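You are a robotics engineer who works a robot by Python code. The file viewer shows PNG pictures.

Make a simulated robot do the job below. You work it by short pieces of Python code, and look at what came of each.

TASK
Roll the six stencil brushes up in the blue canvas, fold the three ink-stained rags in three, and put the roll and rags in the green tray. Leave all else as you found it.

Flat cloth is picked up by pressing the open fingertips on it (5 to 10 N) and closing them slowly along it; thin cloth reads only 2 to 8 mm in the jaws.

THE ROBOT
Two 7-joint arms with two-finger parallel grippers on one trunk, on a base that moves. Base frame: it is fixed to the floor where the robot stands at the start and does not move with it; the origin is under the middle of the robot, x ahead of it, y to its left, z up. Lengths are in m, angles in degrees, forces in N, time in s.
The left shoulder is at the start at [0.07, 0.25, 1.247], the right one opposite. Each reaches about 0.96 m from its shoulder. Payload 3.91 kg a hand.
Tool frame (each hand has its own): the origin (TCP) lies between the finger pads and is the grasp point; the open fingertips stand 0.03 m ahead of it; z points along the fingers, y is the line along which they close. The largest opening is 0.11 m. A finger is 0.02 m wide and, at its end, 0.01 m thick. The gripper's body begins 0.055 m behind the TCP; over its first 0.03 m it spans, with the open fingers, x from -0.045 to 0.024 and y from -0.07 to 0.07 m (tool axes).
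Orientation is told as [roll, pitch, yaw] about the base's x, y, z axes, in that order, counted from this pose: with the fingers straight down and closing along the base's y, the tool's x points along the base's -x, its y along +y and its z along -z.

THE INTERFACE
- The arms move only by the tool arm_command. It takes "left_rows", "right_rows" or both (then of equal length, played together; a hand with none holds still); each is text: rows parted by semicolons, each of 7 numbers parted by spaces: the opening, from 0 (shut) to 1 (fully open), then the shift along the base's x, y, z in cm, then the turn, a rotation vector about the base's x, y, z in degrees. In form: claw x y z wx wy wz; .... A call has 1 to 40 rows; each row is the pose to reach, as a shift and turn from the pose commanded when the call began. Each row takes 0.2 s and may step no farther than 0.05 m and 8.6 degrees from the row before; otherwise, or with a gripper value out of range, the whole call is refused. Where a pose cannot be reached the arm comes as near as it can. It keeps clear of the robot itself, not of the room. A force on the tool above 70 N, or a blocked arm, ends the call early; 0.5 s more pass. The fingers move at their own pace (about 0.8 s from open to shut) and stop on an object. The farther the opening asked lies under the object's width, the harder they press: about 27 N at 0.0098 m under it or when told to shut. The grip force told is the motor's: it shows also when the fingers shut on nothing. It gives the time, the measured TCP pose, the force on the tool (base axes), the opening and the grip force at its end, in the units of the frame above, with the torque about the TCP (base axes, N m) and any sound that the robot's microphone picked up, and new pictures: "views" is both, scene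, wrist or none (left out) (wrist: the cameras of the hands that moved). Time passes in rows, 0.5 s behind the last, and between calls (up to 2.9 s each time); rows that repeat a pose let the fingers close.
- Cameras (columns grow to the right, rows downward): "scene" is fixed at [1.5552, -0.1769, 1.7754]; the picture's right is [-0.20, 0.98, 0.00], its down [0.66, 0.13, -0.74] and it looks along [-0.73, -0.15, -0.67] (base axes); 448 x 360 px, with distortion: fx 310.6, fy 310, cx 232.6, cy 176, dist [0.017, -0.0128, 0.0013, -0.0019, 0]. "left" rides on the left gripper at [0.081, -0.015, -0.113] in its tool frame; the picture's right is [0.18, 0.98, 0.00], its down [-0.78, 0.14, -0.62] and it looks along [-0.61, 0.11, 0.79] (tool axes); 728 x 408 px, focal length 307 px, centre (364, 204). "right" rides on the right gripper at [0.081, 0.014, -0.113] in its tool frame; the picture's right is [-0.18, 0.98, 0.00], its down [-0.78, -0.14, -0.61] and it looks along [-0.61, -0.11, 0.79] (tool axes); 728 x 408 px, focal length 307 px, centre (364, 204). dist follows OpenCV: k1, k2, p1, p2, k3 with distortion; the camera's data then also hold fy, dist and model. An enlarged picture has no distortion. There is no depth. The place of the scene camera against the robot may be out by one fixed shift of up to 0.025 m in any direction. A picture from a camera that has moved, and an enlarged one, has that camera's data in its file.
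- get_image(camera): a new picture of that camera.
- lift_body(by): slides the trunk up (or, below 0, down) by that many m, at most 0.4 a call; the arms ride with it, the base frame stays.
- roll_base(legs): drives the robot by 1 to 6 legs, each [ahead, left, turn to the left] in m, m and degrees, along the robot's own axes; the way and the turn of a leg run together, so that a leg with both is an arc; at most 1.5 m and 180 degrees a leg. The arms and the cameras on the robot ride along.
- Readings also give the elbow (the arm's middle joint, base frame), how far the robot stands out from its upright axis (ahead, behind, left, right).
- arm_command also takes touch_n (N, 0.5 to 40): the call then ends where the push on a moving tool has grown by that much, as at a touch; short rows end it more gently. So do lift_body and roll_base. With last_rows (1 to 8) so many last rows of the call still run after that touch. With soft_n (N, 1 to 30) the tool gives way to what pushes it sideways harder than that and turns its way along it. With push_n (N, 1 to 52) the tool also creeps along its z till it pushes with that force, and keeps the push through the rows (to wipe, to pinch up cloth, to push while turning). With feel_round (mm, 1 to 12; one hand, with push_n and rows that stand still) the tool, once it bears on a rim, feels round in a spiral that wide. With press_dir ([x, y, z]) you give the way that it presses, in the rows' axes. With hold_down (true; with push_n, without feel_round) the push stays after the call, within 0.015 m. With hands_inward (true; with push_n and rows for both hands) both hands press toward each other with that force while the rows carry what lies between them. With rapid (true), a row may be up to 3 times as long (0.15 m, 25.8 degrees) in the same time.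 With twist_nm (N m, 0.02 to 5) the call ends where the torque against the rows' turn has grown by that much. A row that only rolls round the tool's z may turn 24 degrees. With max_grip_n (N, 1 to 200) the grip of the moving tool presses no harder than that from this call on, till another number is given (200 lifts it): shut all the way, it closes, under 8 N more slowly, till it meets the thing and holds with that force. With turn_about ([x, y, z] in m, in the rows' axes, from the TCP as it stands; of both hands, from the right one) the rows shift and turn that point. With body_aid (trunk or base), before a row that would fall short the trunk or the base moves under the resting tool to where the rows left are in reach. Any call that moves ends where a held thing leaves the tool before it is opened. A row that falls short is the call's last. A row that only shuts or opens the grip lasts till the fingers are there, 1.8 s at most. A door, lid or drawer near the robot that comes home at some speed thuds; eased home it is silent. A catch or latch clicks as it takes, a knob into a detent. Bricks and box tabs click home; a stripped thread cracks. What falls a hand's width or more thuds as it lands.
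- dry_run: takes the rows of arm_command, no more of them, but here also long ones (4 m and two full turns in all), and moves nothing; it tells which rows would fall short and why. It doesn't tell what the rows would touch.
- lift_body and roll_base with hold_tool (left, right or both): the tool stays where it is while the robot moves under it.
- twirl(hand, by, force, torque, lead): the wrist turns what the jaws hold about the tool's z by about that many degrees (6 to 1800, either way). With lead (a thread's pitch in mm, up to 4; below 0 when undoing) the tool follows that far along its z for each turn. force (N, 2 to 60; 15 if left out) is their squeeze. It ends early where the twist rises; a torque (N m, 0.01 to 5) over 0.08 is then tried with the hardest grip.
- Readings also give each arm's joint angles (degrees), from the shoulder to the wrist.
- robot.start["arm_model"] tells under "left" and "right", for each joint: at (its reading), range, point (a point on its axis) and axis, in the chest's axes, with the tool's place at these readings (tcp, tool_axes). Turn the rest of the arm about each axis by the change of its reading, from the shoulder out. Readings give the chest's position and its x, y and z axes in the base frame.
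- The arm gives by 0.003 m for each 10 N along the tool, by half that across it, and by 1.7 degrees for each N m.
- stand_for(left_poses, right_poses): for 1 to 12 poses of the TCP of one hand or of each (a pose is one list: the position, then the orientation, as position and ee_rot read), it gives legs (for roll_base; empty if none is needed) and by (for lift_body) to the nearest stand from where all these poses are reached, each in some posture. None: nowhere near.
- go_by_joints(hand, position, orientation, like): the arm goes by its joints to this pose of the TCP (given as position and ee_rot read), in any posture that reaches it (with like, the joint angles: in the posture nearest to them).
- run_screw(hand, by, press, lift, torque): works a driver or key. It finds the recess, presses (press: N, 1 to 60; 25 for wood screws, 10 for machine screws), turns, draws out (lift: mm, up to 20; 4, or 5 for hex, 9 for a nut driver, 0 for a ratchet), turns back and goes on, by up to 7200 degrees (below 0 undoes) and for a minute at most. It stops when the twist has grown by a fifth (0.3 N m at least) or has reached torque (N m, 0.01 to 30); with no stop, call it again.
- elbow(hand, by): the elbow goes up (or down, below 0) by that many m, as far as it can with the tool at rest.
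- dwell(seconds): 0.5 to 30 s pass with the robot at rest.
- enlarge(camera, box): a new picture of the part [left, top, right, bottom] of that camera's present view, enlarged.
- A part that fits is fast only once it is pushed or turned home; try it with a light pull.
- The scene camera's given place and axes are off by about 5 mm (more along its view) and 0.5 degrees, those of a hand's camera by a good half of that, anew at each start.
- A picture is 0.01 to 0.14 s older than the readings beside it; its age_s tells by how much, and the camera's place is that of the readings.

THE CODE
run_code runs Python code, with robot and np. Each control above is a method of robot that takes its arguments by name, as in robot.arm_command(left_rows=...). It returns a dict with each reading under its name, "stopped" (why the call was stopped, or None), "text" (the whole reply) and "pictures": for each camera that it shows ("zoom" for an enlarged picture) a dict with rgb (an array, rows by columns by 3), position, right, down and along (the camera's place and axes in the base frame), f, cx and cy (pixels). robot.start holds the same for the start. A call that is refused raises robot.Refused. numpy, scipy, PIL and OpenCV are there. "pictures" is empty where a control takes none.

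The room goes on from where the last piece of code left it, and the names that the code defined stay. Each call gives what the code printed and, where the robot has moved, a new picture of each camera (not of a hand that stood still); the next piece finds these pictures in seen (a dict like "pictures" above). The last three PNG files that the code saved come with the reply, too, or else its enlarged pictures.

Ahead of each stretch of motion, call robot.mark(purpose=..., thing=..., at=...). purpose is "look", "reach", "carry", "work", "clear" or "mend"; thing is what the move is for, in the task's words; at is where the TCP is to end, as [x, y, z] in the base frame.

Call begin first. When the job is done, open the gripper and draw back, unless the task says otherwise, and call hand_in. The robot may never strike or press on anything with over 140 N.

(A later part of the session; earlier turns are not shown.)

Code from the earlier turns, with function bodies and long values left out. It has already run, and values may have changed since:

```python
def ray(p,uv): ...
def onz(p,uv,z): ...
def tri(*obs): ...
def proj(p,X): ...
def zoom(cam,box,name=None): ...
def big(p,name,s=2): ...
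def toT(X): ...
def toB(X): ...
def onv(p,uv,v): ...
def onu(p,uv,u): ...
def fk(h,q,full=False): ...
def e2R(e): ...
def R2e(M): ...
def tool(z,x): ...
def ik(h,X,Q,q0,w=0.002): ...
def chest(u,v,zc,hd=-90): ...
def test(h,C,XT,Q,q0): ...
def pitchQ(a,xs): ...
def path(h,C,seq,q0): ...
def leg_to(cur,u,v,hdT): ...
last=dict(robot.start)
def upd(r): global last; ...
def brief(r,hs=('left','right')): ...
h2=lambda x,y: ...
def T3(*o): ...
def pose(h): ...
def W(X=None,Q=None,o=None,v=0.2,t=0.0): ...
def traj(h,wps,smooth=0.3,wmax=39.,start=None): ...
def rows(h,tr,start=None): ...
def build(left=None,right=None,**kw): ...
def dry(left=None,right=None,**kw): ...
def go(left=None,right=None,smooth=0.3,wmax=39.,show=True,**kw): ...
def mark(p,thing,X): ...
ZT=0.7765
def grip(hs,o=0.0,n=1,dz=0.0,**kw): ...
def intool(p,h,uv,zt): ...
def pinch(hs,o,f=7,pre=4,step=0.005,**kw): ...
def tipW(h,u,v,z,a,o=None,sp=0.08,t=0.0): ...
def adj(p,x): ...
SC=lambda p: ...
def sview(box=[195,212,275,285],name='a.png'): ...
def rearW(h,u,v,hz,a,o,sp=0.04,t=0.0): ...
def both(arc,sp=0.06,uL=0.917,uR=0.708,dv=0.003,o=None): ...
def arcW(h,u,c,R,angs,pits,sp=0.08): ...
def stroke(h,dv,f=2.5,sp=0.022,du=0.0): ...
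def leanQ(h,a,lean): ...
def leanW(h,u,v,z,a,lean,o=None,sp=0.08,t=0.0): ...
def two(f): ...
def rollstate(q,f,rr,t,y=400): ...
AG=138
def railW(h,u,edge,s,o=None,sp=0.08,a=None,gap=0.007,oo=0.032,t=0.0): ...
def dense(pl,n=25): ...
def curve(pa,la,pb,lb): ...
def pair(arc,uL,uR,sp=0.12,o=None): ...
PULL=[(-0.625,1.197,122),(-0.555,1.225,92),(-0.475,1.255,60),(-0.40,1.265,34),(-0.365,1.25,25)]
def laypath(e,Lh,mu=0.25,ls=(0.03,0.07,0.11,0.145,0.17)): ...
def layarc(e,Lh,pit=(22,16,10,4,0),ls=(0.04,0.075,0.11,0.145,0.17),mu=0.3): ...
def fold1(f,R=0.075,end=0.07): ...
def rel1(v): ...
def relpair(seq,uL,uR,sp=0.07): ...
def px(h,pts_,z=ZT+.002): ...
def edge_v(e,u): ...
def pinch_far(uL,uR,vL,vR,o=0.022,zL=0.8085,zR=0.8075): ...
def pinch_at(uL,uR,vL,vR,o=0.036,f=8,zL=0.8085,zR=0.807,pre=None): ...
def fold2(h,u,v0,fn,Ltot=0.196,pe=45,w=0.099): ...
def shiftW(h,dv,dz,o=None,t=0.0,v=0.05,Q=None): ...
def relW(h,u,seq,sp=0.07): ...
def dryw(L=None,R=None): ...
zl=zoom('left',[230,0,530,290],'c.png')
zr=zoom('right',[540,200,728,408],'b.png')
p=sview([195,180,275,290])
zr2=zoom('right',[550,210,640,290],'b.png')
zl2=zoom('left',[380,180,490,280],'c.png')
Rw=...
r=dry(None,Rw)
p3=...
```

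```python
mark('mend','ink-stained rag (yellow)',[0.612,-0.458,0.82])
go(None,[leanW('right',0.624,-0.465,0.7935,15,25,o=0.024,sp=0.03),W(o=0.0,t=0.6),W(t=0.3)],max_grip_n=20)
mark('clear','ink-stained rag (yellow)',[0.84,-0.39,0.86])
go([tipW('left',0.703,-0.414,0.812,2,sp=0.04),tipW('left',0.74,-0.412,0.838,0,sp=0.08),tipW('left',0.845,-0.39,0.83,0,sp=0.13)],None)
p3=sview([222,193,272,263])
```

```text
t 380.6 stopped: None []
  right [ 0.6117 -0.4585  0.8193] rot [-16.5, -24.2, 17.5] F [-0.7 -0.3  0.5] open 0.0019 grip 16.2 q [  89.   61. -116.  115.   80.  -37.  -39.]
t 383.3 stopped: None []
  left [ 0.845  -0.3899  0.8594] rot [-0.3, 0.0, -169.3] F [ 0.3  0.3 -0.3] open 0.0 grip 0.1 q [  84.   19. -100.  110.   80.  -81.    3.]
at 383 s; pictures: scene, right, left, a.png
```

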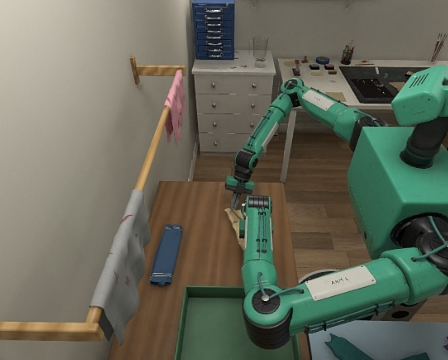

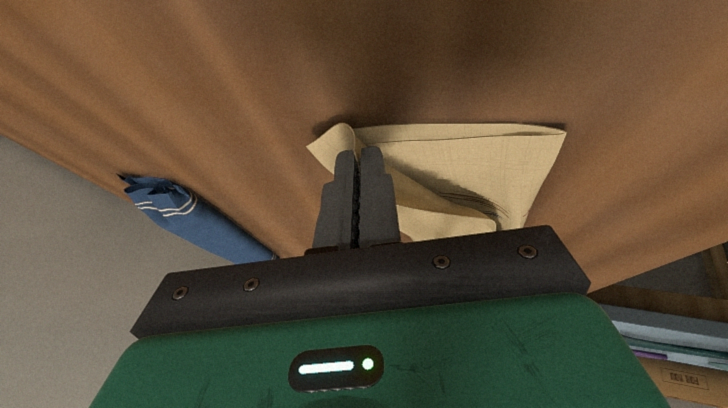

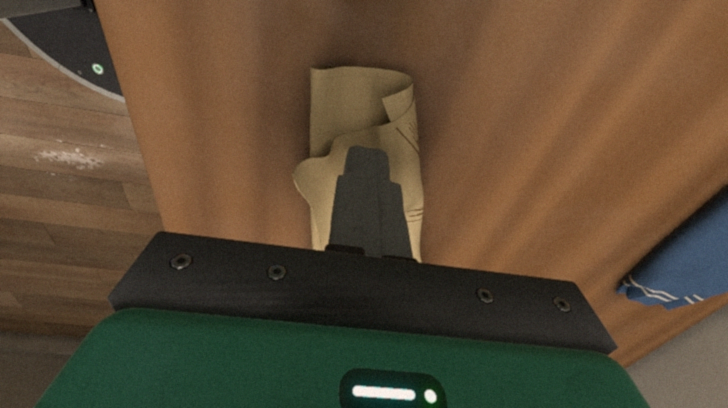

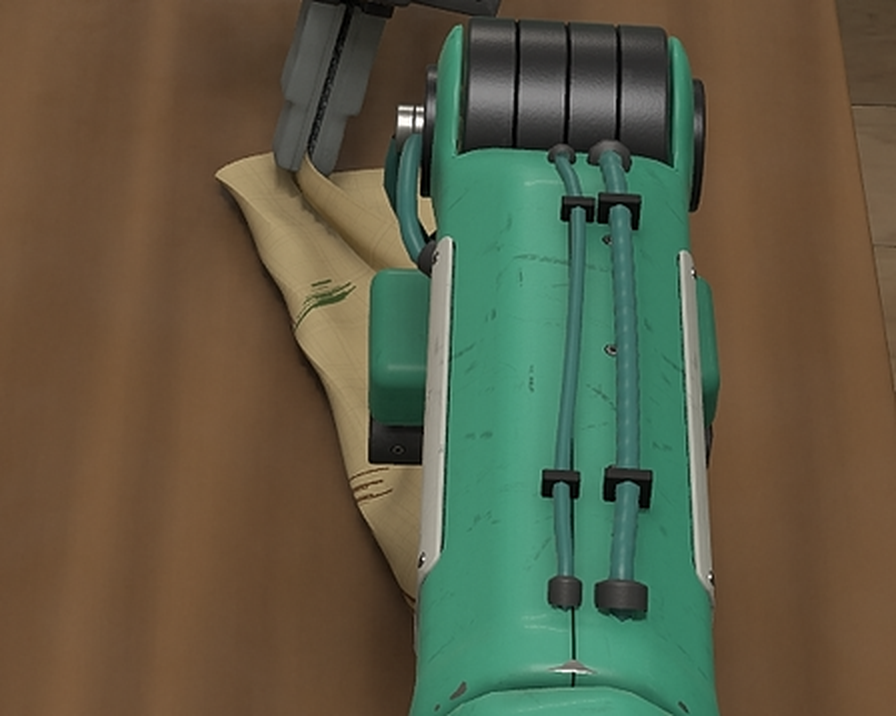

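```python
zl=zoom('left',[250,50,480,270],'c.png');zr=zoom('right',[290,100,590,250],'b.png')
print(px('left',[(311,68),(313,248),(411,78),(423,200),(421,258),(382,98),(385,125),(335,140),(305,158),(293,178),(312,208)],z=ZT+.008))
print(px('right',[(566,132),(527,226),(307,147),(345,123)],z=ZT+.006))
for q in [(217,175),(298,335),(358,510),(415,610)]: print(toT(onz(p3,h2(*q),ZT+.008)))
```

```text
[[ 0.8747 -0.3536  0.7845]
 [ 0.7262 -0.3659  0.7845]
 [ 0.8795 -0.4119  0.7845]
 [ 0.794  -0.4451  0.7845]
 [ 0.7308 -0.4624  0.7845]
 [ 0.865  -0.3976  0.7845]
 [ 0.8483 -0.4032  0.7845]
 [ 0.832  -0.3726  0.7845]
 [ 0.8147 -0.3537  0.7845]
 [ 0.7966 -0.3461  0.7845]
 [ 0.7709 -0.3618  0.7845]]
[[ 0.609  -0.3742  0.7825]
 [ 0.7131 -0.3608  0.7825]
 [ 0.6302 -0.5025  0.7825]
 [ 0.6079 -0.4739  0.7825]]
[ 0.6223 -0.5027  0.7845]
[ 0.7057 -0.4682  0.7845]
[ 0.7885 -0.4447  0.7845]
[ 0.8322 -0.424   0.7845]
at 383 s; pictures: c.png, b.png
```

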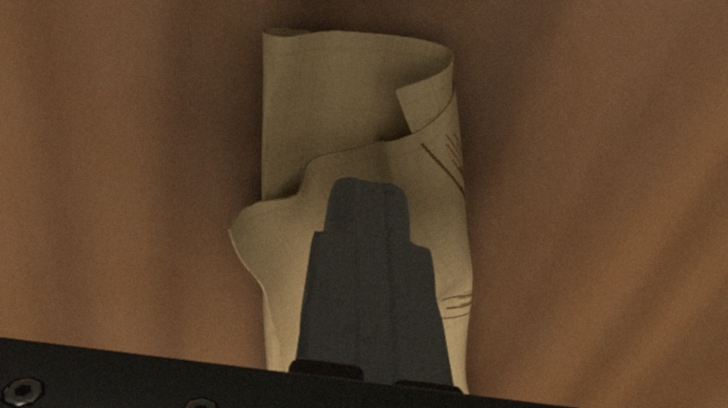

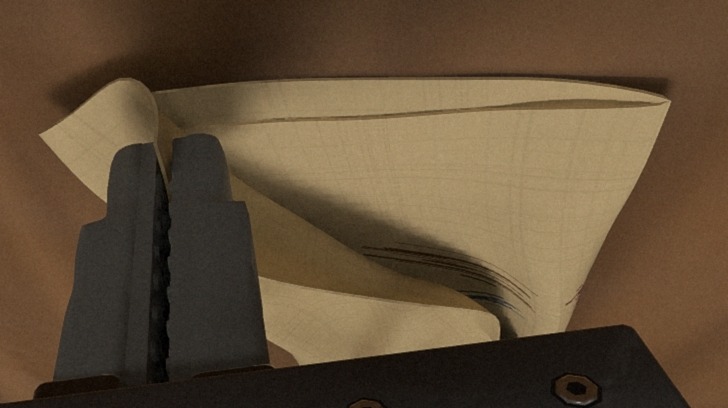

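```python
zlA=zl;plA=seen['left']
mark('mend','ink-stained rag (yellow)',[0.81,-0.31,0.835])
Lw=[tipW('left',0.815,-0.335,0.828,20,o=0.024,sp=0.08),tipW('left',0.805,-0.325,0.812,38,o=0.03,sp=0.06)]
dryw(Lw+[tipW('left',0.80,-0.32,0.80,45),tipW('left',0.80,-0.36,0.795,45),tipW('left',0.87,-0.38,0.795,45)])
r=dry(Lw)
if 'every row' in r['text']:
    go(Lw);zl=zoom('left',[290,60,520,260],'c.png');p3=sview([222,193,272,263])
```

```text
every row is in reach
9 rows: every row is in reach
t 385.3 stopped: None []
  left [ 0.8053 -0.3065  0.8365] rot [38.3, -0.1, -169.2] F [ 0.6 -0.4  0.1] open 0.0293 grip 0.1 q [  83.    0. -116.  126.   40.  -99.   42.]
at 385 s; pictures: scene, left, c.png, a.png
```

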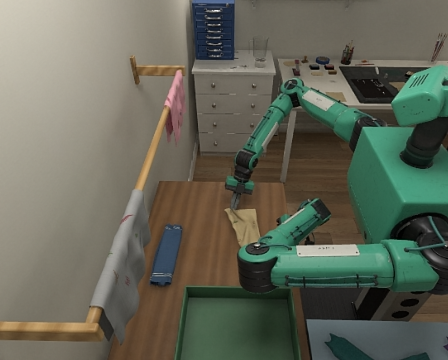

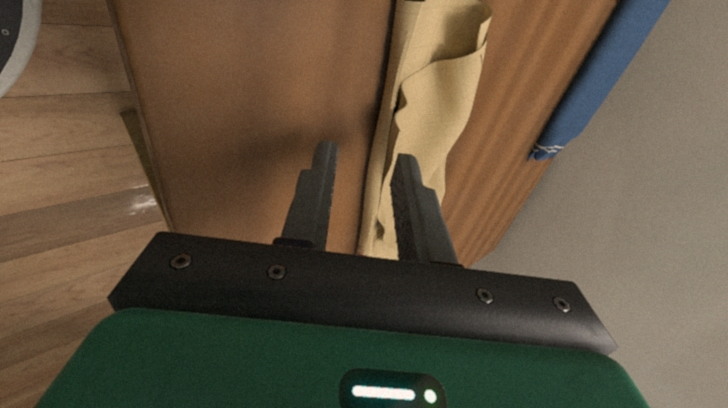

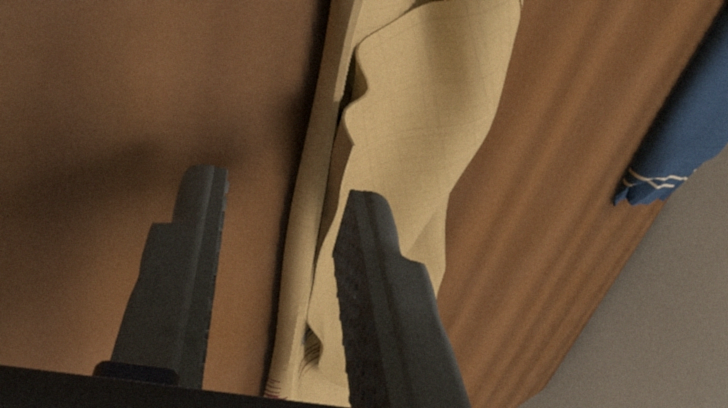

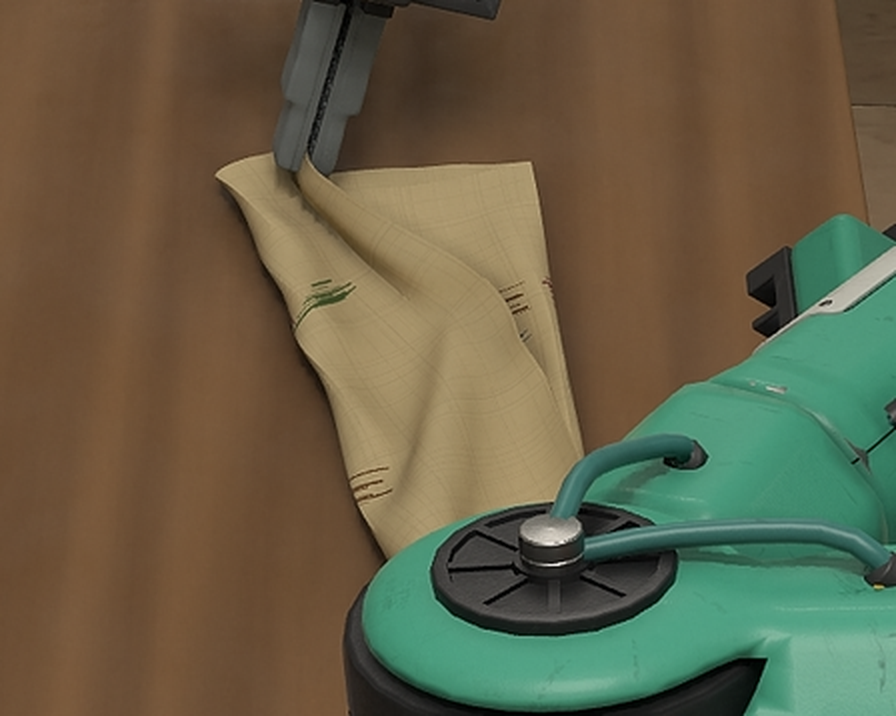

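```python
print(T3((zlA,(230,232)),(zl,(343,115))),T3((zlA,(305,165)),(zl,(356,46))))
edge=[(420,3),(356,46),(358,65),(367,88),(355,100),(343,115),(347,132),(353,145),(342,180),(332,230),(316,260),(308,310)]
print(curve(zlA,[(305,165),(297,193),(262,201),(240,210),(230,232),(238,255),(260,285),(265,330)],zl,edge).round(4))
nf=[(331,0),(318,70),(298,170),(285,250),(276,330),(268,390)]
print(curve(zlA,[(263,160),(263,190),(263,300),(266,360)],zl,nf).round(4))
zl2=zoom('left',[360,50,440,170],'c.png')
```

```text
(array([ 0.8207, -0.3497,  0.8081]), [0.0047, 0.0047]) (array([ 0.8338, -0.3713,  0.7846]), [0.001, 0.001])
[[ 0.8328 -0.3714  0.7851  0.    ]
 [ 0.8258 -0.3701  0.7934  0.    ]
 [ 0.8237 -0.3586  0.7991  0.    ]
 [ 0.8219 -0.352   0.8042  0.    ]
 [ 0.817  -0.3501  0.811   0.    ]
 [ 0.806  -0.3528  0.8082  0.    ]
 [ 0.7893 -0.3607  0.8024  0.0001]
 [ 0.7617 -0.3639  0.7972  0.    ]]
[[ 0.8321 -0.3564  0.7852  0.0001]
 [ 0.82   -0.3572  0.7848  0.0001]
 [ 0.7664 -0.3609  0.7837  0.0002]
 [ 0.7304 -0.3648  0.7839  0.0001]]
at 385 s; pictures: c.png
```

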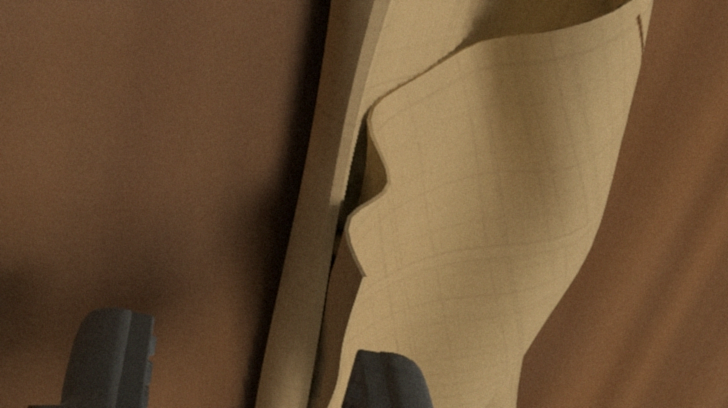

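```python
mark('mend','ink-stained rag (yellow)',[0.805,-0.347,0.819])
go([tipW('left',0.805,-0.343,0.823,45,o=0.02,sp=0.05),tipW('left',0.805,-0.3685,0.7975,45,sp=0.04)],None,smooth=0.2)
zl=zoom('left',[290,60,470,240],'c.png')
```

```text
t 387.2 stopped: None []
  left [ 0.8048 -0.3475  0.8182] rot [45.1, -0.1, -169.2] F [ 0.3 -0.1  0.1] open 0.0194 grip 0.0 q [  84.    0. -121.  121.   32.  -97.   42.]
at 387 s; pictures: scene, left, c.png
```

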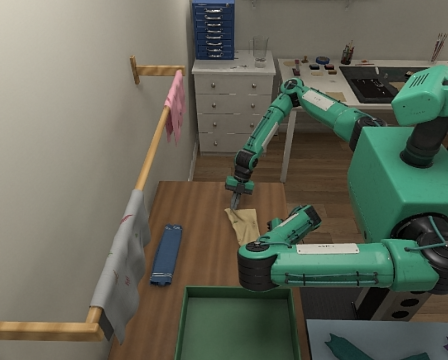

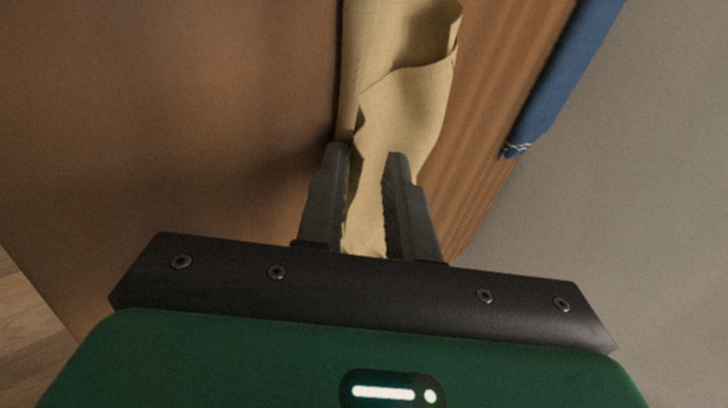

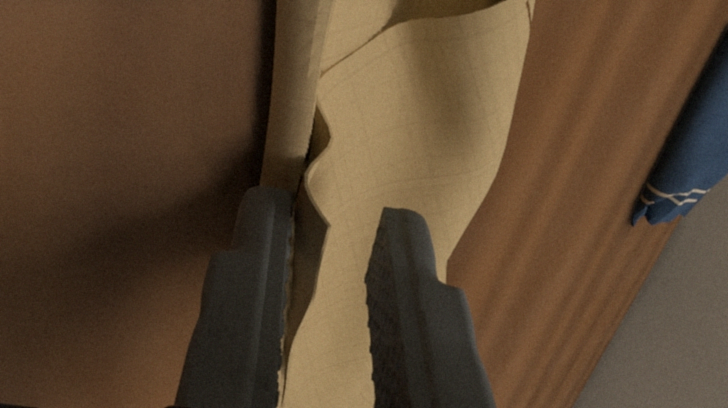

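```python
go([W(o=0.0,t=0.6),W(t=0.3)],None,max_grip_n=20)
mark('mend','ink-stained rag (yellow)',[0.75,-0.485,0.88])
Lw=[tipW('left',0.815,-0.378,0.818,38,t=0.6),tipW('left',0.84,-0.42,0.848,24,t=0.8),tipW('left',0.86,-0.482,0.853,8,t=0.9)]
Rw=[leanW('right',0.625,-0.466,0.808,14,21,t=0.6),leanW('right',0.63,-0.474,0.835,11,11,t=0.8),leanW('right',0.634,-0.497,0.853,8,0,t=0.9)]
if last['left_opening']>0.0004:
    go(Lw,Rw);p3=sview([222,193,272,263])
```

```text
t 393.9 stopped: None []
  left [ 0.8045 -0.3476  0.8183] rot [44.8, 0.1, -169.2] F [ 0.7 -0.4  0.2] open 0.0019 grip 16.6 q [  84.    0. -121.  121.   33.  -97.   42.]
t 397.1 stopped: None []
  left [ 0.8604 -0.4779  0.8825] rot [8.0, -0.3, -169.1] F [-0.3  0.2 -0.2] open 0.0019 grip 16.2 q [  91.   19. -104.  102.   80.  -75.   -4.]
  right [ 0.6339 -0.4922  0.8831] rot [-8.0, -0.1, 11.0] F [-0.5 -0.4  0.2] open 0.0019 grip 16.3 q [ 101.   45. -117.  111.   82.  -66.  -24.]
at 397 s; pictures: scene, right, left, a.png
```

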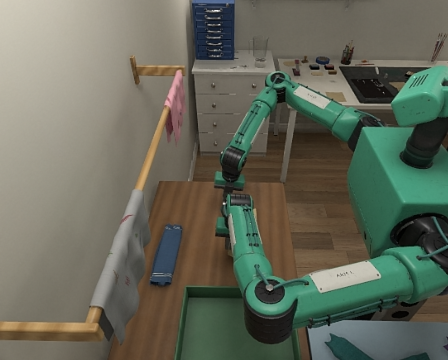

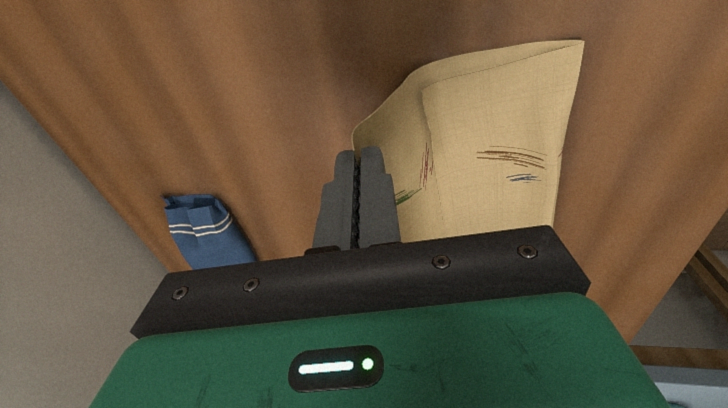

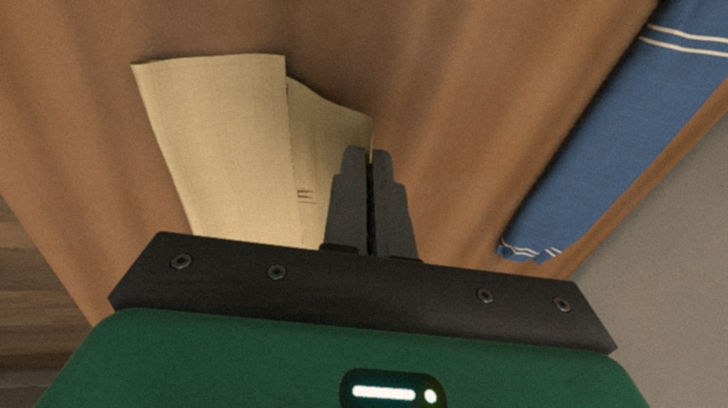

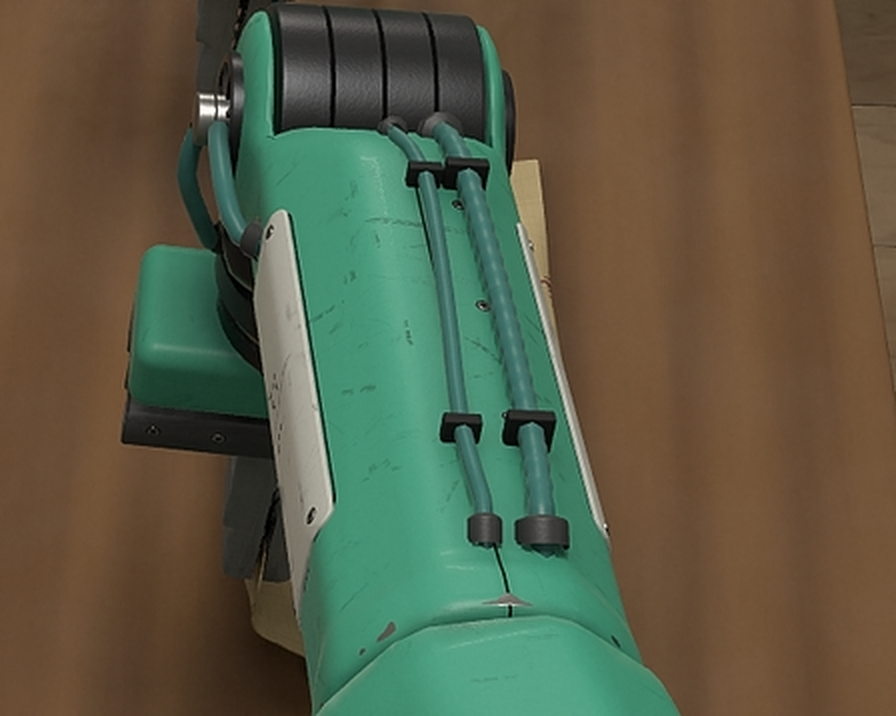

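```python
print(px('left',[(132,65),(193,235),(285,55),(301,245)],z=ZT+.005))
print(px('right',[(584,41),(554,226),(421,90),(437,230)],z=ZT+.005))
zl=zoom('left',[250,40,430,200],'c.png');zr=zoom('right',[310,40,490,200],'b.png')
```

```text
[[ 0.8703 -0.3493  0.7815]
 [ 0.7289 -0.362   0.7815]
 [ 0.8892 -0.4371  0.7815]
 [ 0.7195 -0.4562  0.7815]]
[[ 0.6106 -0.3718  0.7815]
 [ 0.7565 -0.3609  0.7815]
 [ 0.6265 -0.4649  0.7815]
 [ 0.7569 -0.4584  0.7815]]
at 397 s; pictures: c.png, b.png
```

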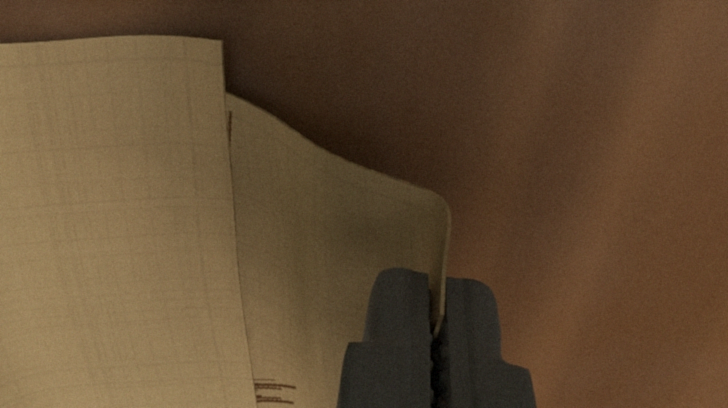

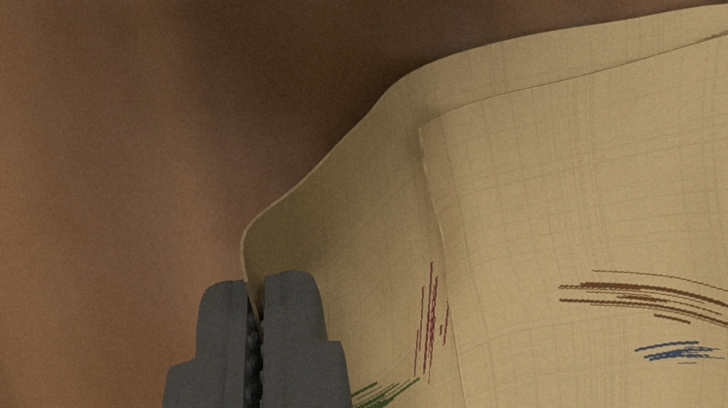

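```python
mark('work','ink-stained rag (yellow)',[0.745,-0.36,0.817])
def lay2(h,u,vn):
    vf=vn-0.097
    return [tipW(h,u,vf+0.0,0.861,17,sp=0.08),tipW(h,u,vf+0.04,0.848,29,sp=0.08),tipW(h,u,vf+0.066,0.822,39,sp=0.07),tipW(h,u,vn-0.022,0.796,45,sp=0.05)]
go(lay2('left',0.858,-0.350),lay2('right',0.634,-0.370))
p3=sview([222,193,272,263])
print(px('left',[(132,65)],z=ZT+.005))
```

```text
t 400.3 stopped: None []
  left [ 0.8582 -0.351   0.8172] rot [45.2, 0.1, -169.2] F [ 0.3 -0.3  0.1] open 0.0019 grip 16.3 q [  84.    8. -124.  126.   28.  -96.   42.]
  right [ 0.6346 -0.3714  0.8176] rot [-44.8, -0.1, 10.4] F [-0.5 -0.4  0.7] open 0.0019 grip 16.1 q [  79.   53. -124.  138.    6.  -79.   19.]
[[ 0.8703 -0.3493  0.7815]]
at 401 s; pictures: scene, right, left, a.png
```

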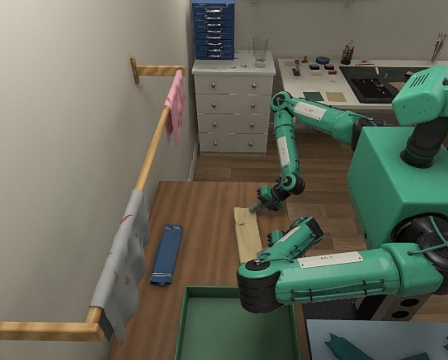

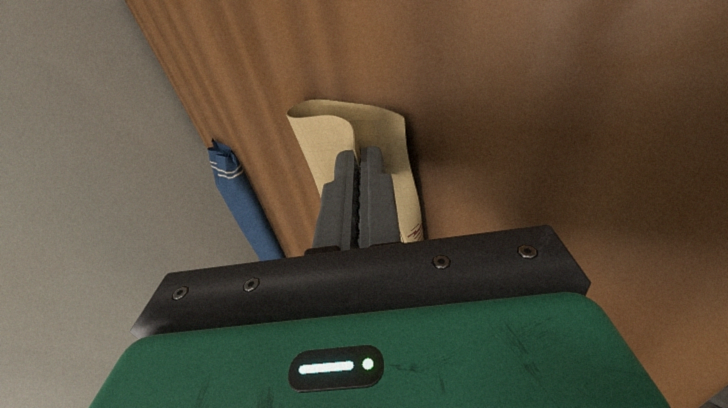

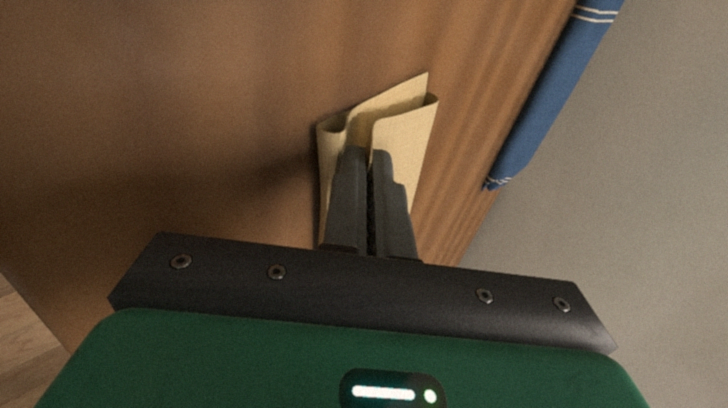

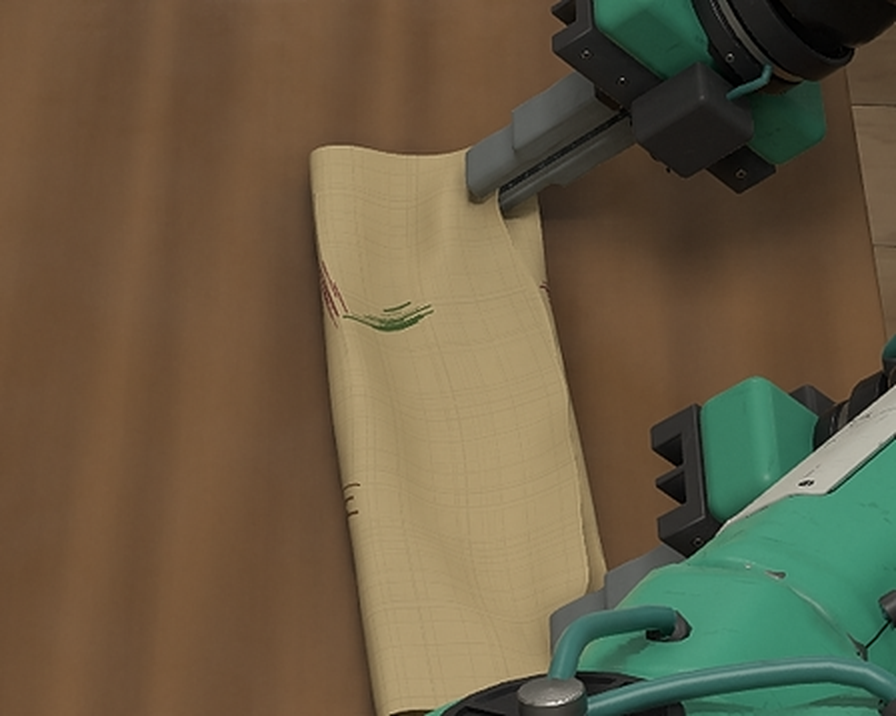

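```python
zl=zoom('left',[290,55,470,185],'c.png');zr=zoom('right',[270,80,450,200],'b.png')
for q in [(311,152),(335,440),(375,710),(540,200),(570,400),(606,570)]: print(toT(onz(p3,h2(*q),ZT+.008)))
```

```text
[ 0.6089 -0.464   0.7845]
[ 0.7564 -0.4534  0.7845]
[ 0.874  -0.4387  0.7845]
[ 0.6338 -0.3699  0.7845]
[ 0.7359 -0.3627  0.7845]
[ 0.8138 -0.3534  0.7845]
at 401 s; pictures: c.png, b.png
```

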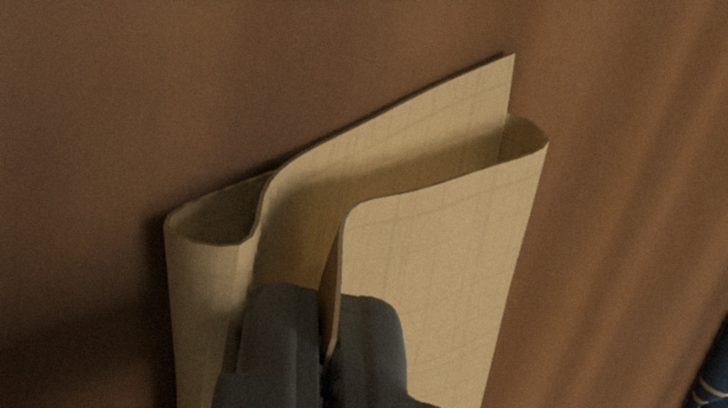

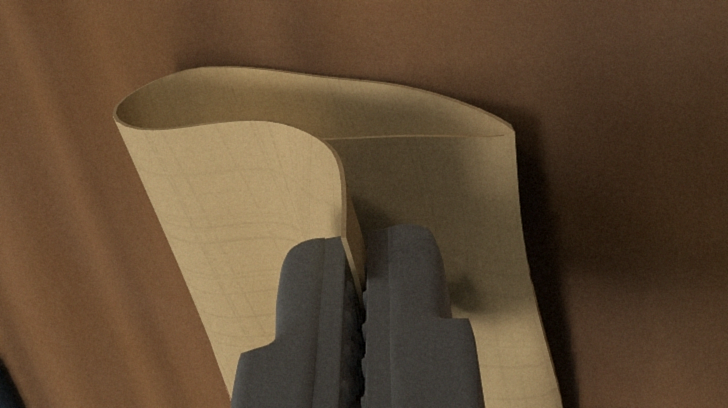

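```python
def rel2(h,u,v,z=0.796,a=45):
    return [tipW(h,u,v-0.003,z+0.006,a,o=0.014,t=0.55),tipW(h,u,v+0.012,z+0.012,a-3,o=0.016,sp=0.05),tipW(h,u,v+0.03,z+0.028,a-8,o=0.024,sp=0.07)]
mark('clear','ink-stained rag (yellow)',[0.745,-0.33,0.85])
Lw=rel2('left',0.858,-0.372)+[tipW('left',0.83,-0.375,0.87,42,o=0.032,sp=0.12)]
Rw=rel2('right',0.634,-0.392)+[tipW('right',0.61,-0.395,0.87,42,o=0.032,sp=0.12)]
r=dry(Lw,Rw)
if 'every row' in r['text']:
    go(Lw,Rw);p3=sview([222,193,272,263])
print(AG)
```

```text
11 rows: right hand would fall short: row 9, 10, 11 (row 9: joint 4 at its end (1 is at the shoulder); short by 0.022 m and 2.0 degrees; the last pose is in reach with the trunk moved by 0.05 m; with body_aid the robot looks for a place from which the rows are in reach)
138
at 401 s; pictures: scene
```

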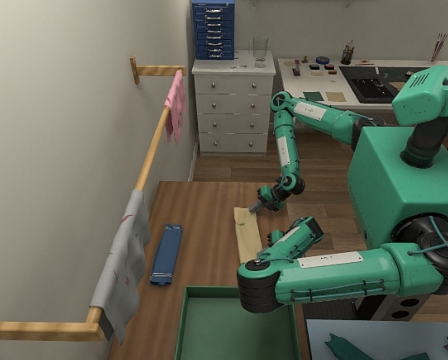

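```python
Lw=rel2('left',0.858,-0.372)[:2]+[tipW('left',0.858,-0.342,0.824,32,o=0.024,t=0.4),tipW('left',0.82,-0.385,0.865,28,o=0.032,t=0.6),tipW('left',0.74,-0.48,0.93,52,t=0.9),tipW('left',0.69,-0.55,1.02,92,t=1.1),railW('left',0.673,(-0.655,1.157),-0.045,t=1.2,sp=0.15)]
Rw=rel2('right',0.634,-0.392)[:2]+[tipW('right',0.634,-0.362,0.824,32,o=0.024,t=0.4),tipW('right',0.60,-0.40,0.865,28,o=0.032,t=0.6),tipW('right',0.525,-0.48,0.93,52,t=0.9),tipW('right',0.48,-0.55,1.02,92,t=1.1),railW('right',0.469,(-0.655,1.16),-0.045,t=1.2,sp=0.15)]
for w in Lw[2:]+Rw[2:]: w['v']=0.2
r=dry(Lw,Rw)
if 'every row' in r['text']:
    mark('reach','ink-stained rag (pink)',(Lw[-1]['X']+Rw[-1]['X'])/2)
    go(Lw,Rw);p3=sview([222,193,272,263])
```

```text
27 rows: every row is in reach
t 406.4 stopped: None []
  left [ 0.6719 -0.5975  1.1067] rot [137.8, -0.1, -169.2] F [ 0.7 -0.4  0.2] open 0.0323 grip 0.1 q [  91.  -15. -124.   68.  -32. -106.   29.]
  right [ 0.4683 -0.5977  1.1104] rot [-138.4, 0.0, 10.7] F [-1.2 -0.4  0.4] open 0.0315 grip 0.0 q [  83.   62. -109.  101.  -72.  -82.   52.]
at 406 s; pictures: scene, right, left, a.png
```

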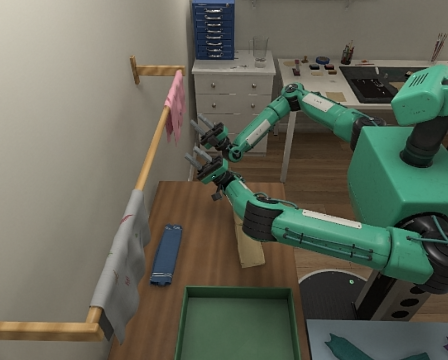

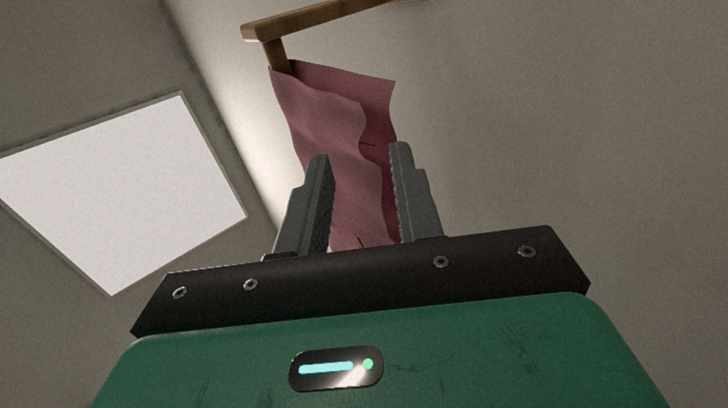

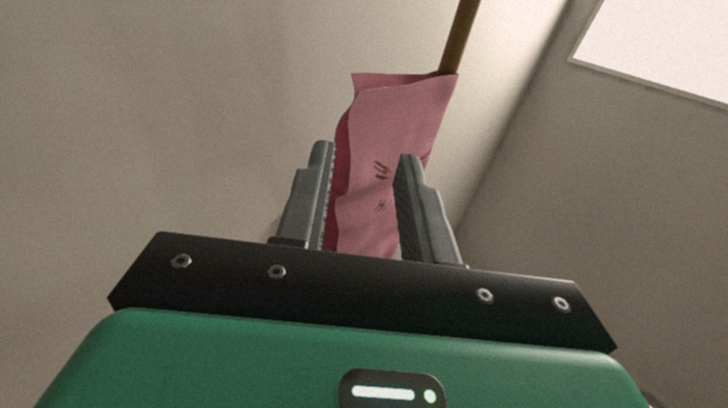

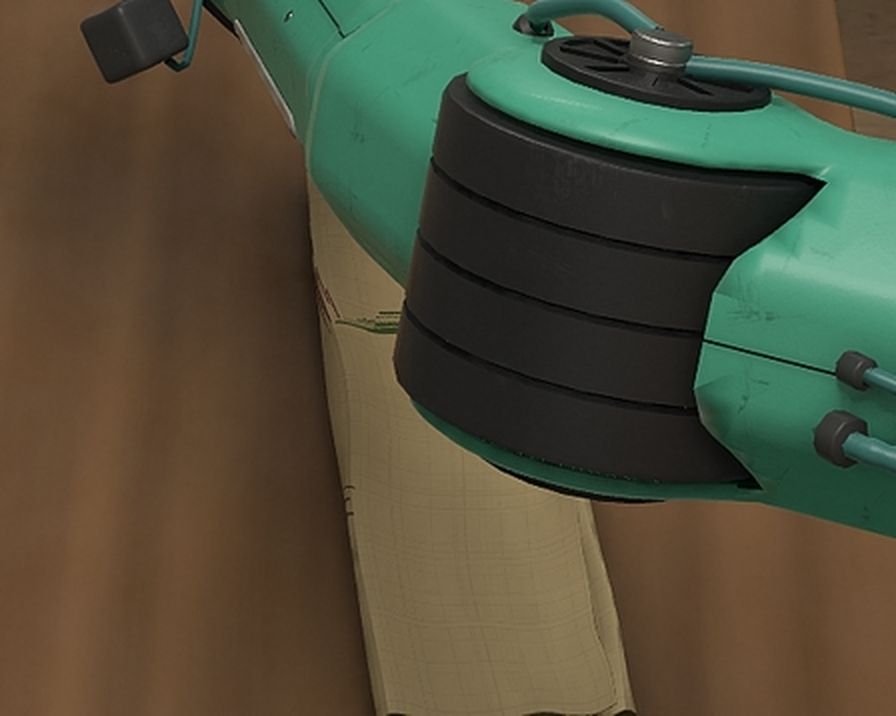

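```python
zl=zoom('left',[290,55,470,260],'c.png');zr=zoom('right',[260,55,440,260],'b.png');ps=sview([155,62,215,150])
```

```text
at 406 s; pictures: c.png, b.png, a.png
```

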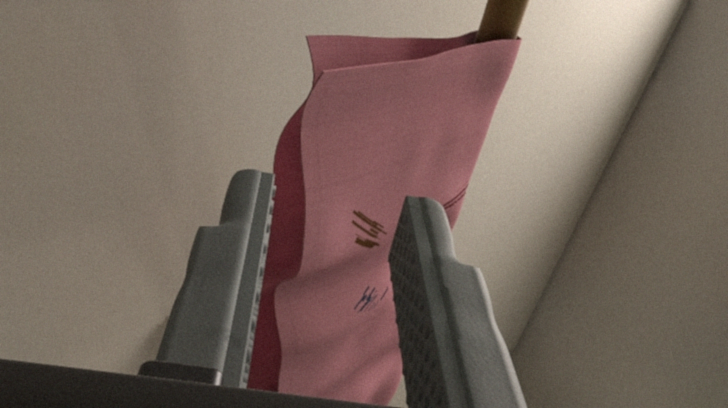

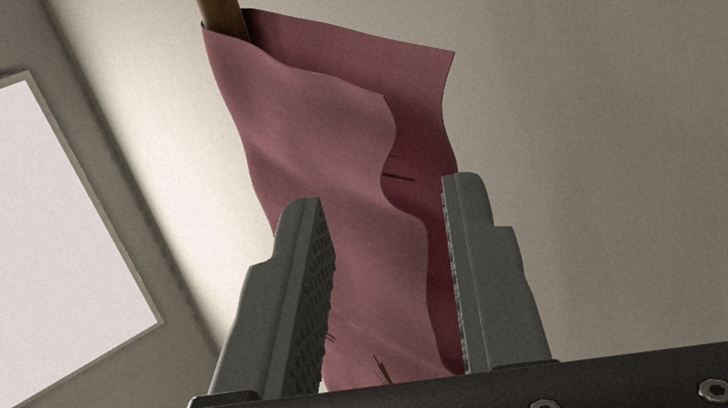

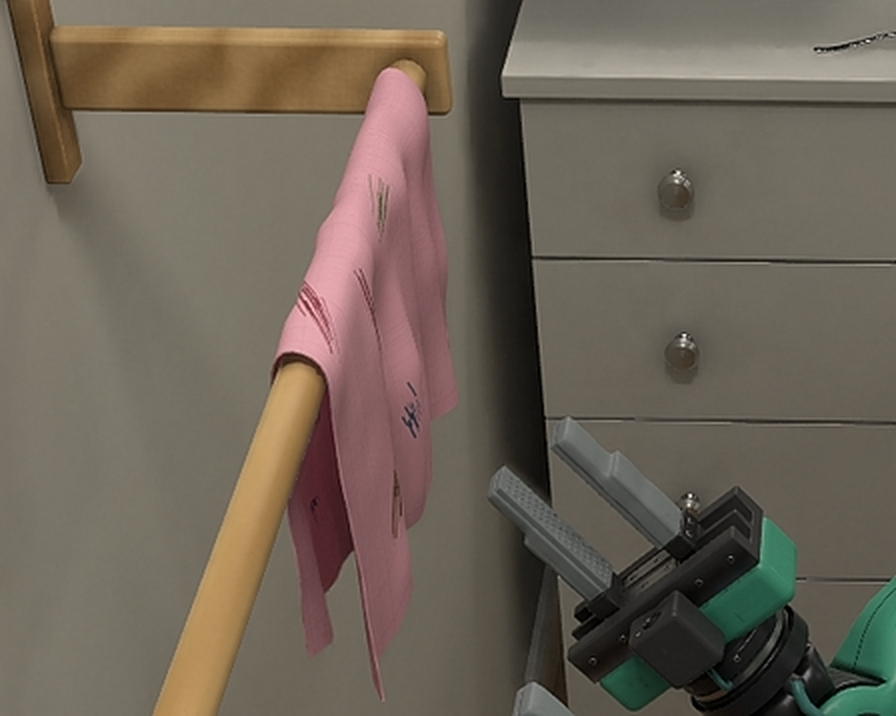

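```python
print('+u front',T3((zl,(323,70)),(ps,h2(383,701))),'+u back',T3((zl,(307,37)),(ps,h2(311,656))))
print('-u front',T3((zr,(385,95)),(ps,h2(457,405))))
hs=[h2(*q) for q in [(383,701),(384,670),(395,640),(408,610),(412,580),(410,535),(425,510),(432,470),(431,425),(445,415),(457,405)]]
print(curve(zl,[(323,70),(310,95),(302,125),(303,170),(304,220),(301,265),(277,288),(277,330)],ps,hs).round(4))
print(curve(zr,[(385,95),(394,118),(394,140),(382,175),(390,203),(420,222),(427,260),(428,310)],ps,hs).round(4))
print('rail top -u',T3((zr,(203,25)),(ps,h2(410,75))),'+u',T3((zl,(520,40)),(ps,h2(322,368))))
```

```text
+u front (array([ 0.6926, -0.6516,  1.1597]), [0.0021, 0.0021]) +u back (array([ 0.692 , -0.6781,  1.1805]), [0.0025, 0.0025])
-u front (array([ 0.4545, -0.6473,  1.1608]), [0.004, 0.004])
[[ 0.6926 -0.6516  1.1597  0.0021]
 [ 0.6858 -0.6524  1.1553  0.0012]
 [ 0.6774 -0.6529  1.1526  0.0001]
 [ 0.6603 -0.6533  1.1573  0.    ]
 [ 0.6413 -0.6508  1.1595  0.0001]
 [ 0.6223 -0.6492  1.1603  0.    ]
 [ 0.6135 -0.6516  1.1517  0.    ]
 [ 0.5885 -0.6531  1.1573  0.0001]]
[[ 0.4545 -0.6473  1.1608  0.004 ]
 [ 0.4614 -0.6478  1.1625  0.0015]
 [ 0.4688 -0.6472  1.1657  0.0003]
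 [ 0.4823 -0.645   1.1734  0.0001]
 [ 0.4959 -0.648   1.1764  0.    ]
 [ 0.5049 -0.6542  1.1688  0.0002]
 [ 0.5199 -0.6524  1.1665  0.0001]
 [ 0.5443 -0.6501  1.1687  0.0001]]
rail top -u (array([ 0.4461, -0.6583,  1.3127]), [0.002, 0.002]) +u (array([ 0.6875, -0.658 ,  1.3067]), [0.0021, 0.0021])
at 406 s; pictures: none, as the robot has not moved
```

```python
eL=(-0.653,1.156);eR=(-0.647,1.166)
Lw=[railW('left',0.671,eL,-0.02,sp=0.06),railW('left',0.671,eL,0.017,sp=0.05)]
Rw=[railW('right',0.4765,eR,-0.02,sp=0.06),railW('right',0.4765,eR,0.017,sp=0.05)]
mark('reach','ink-stained rag (pink)',(Lw[-1]['X']+Rw[-1]['X'])/2)
go(Lw,Rw)
zl=zoom('left',[290,55,470,260],'c.png');zr=zoom('right',[260,55,440,260],'b.png');ps=sview([155,82,215,160])
```

```text
t 408.4 stopped: None []
  left [ 0.6715 -0.6384  1.153 ] rot [138.1, -0.1, -169.1] F [ 0.7 -0.4  0.4] open 0.0323 grip 0.0 q [  89.  -12. -112.   62.  -41.  -95.   26.]
  right [ 0.476  -0.632   1.1618] rot [-137.7, -0.1, 10.6] F [-1.  -0.5  0.6] open 0.0315 grip 0.1 q [  88.   60. -106.   99.  -68.  -75.   51.]
at 408 s; pictures: scene, right, left, c.png, b.png, a.png
```

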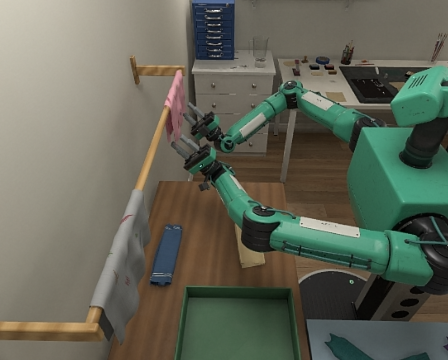

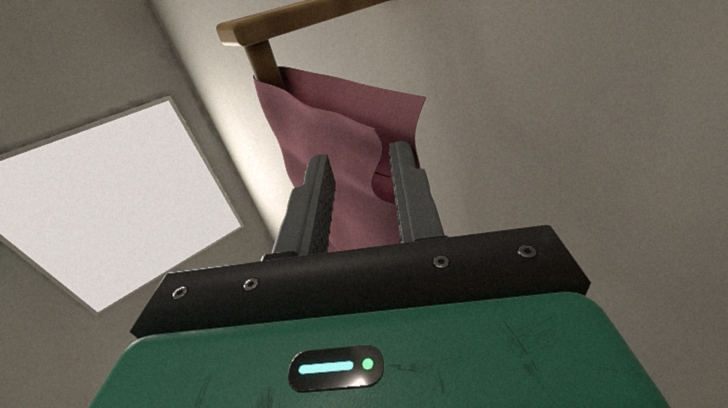

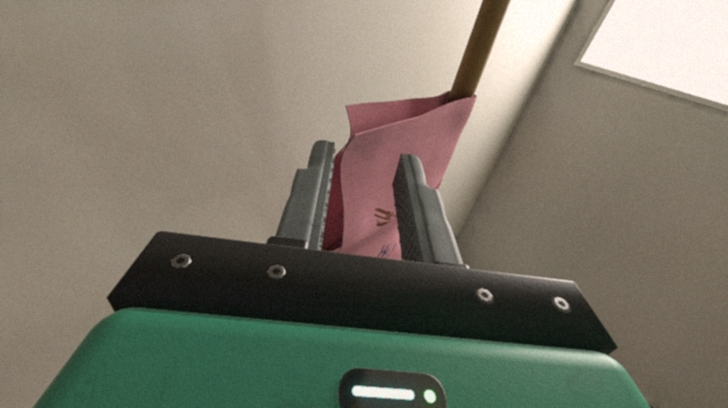

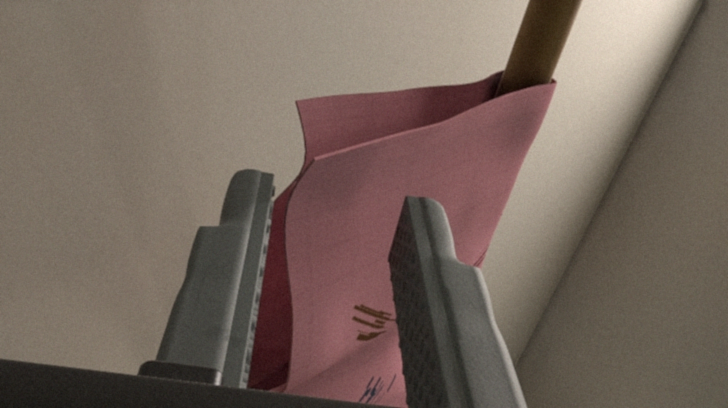

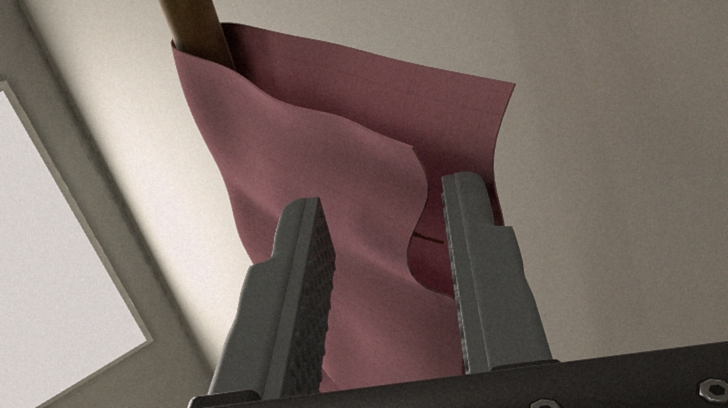

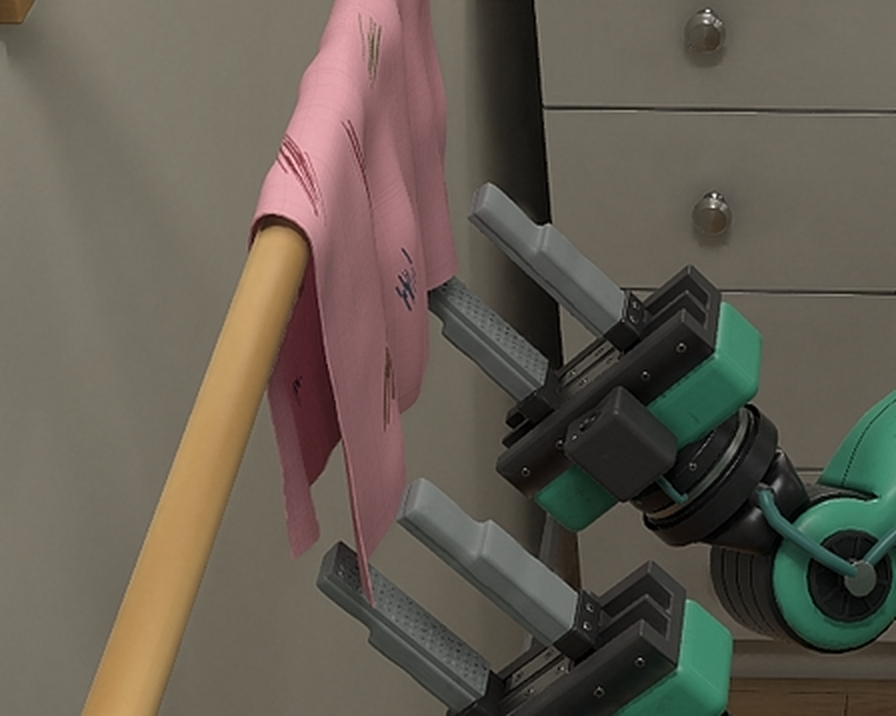

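```python
go([W(o=0.0,t=0.7),W(t=0.3)],[W(o=0.0,t=0.7),W(t=0.3)],max_grip_n=20)
uL,uR=0.672,0.4755
seq=PULL+[(-0.45,1.175,30),(-0.56,1.11,36),(-0.635,1.082,38)]
dryw(*pair(seq,uL,uR))
print(last['chest position'])
```

```text
t 411.4 stopped: None []
  left [ 0.671  -0.6388  1.153 ] rot [138.2, -0.1, -169.2] F [ 0.6 -0.2  0.4] open 0.0019 grip 16.1 q [  89.  -12. -112.   62.  -41.  -95.   26.]
  right [ 0.4764 -0.632   1.1619] rot [-137.7, -0.1, 10.7] F [-0.9 -0.1  0.6] open 0.0019 grip 16.1 q [  87.   60. -106.   99.  -68.  -75.   51.]
every row is in reach
[0.8254, 0.2229, 1.1548]
at 411 s; pictures: scene, right, left
```

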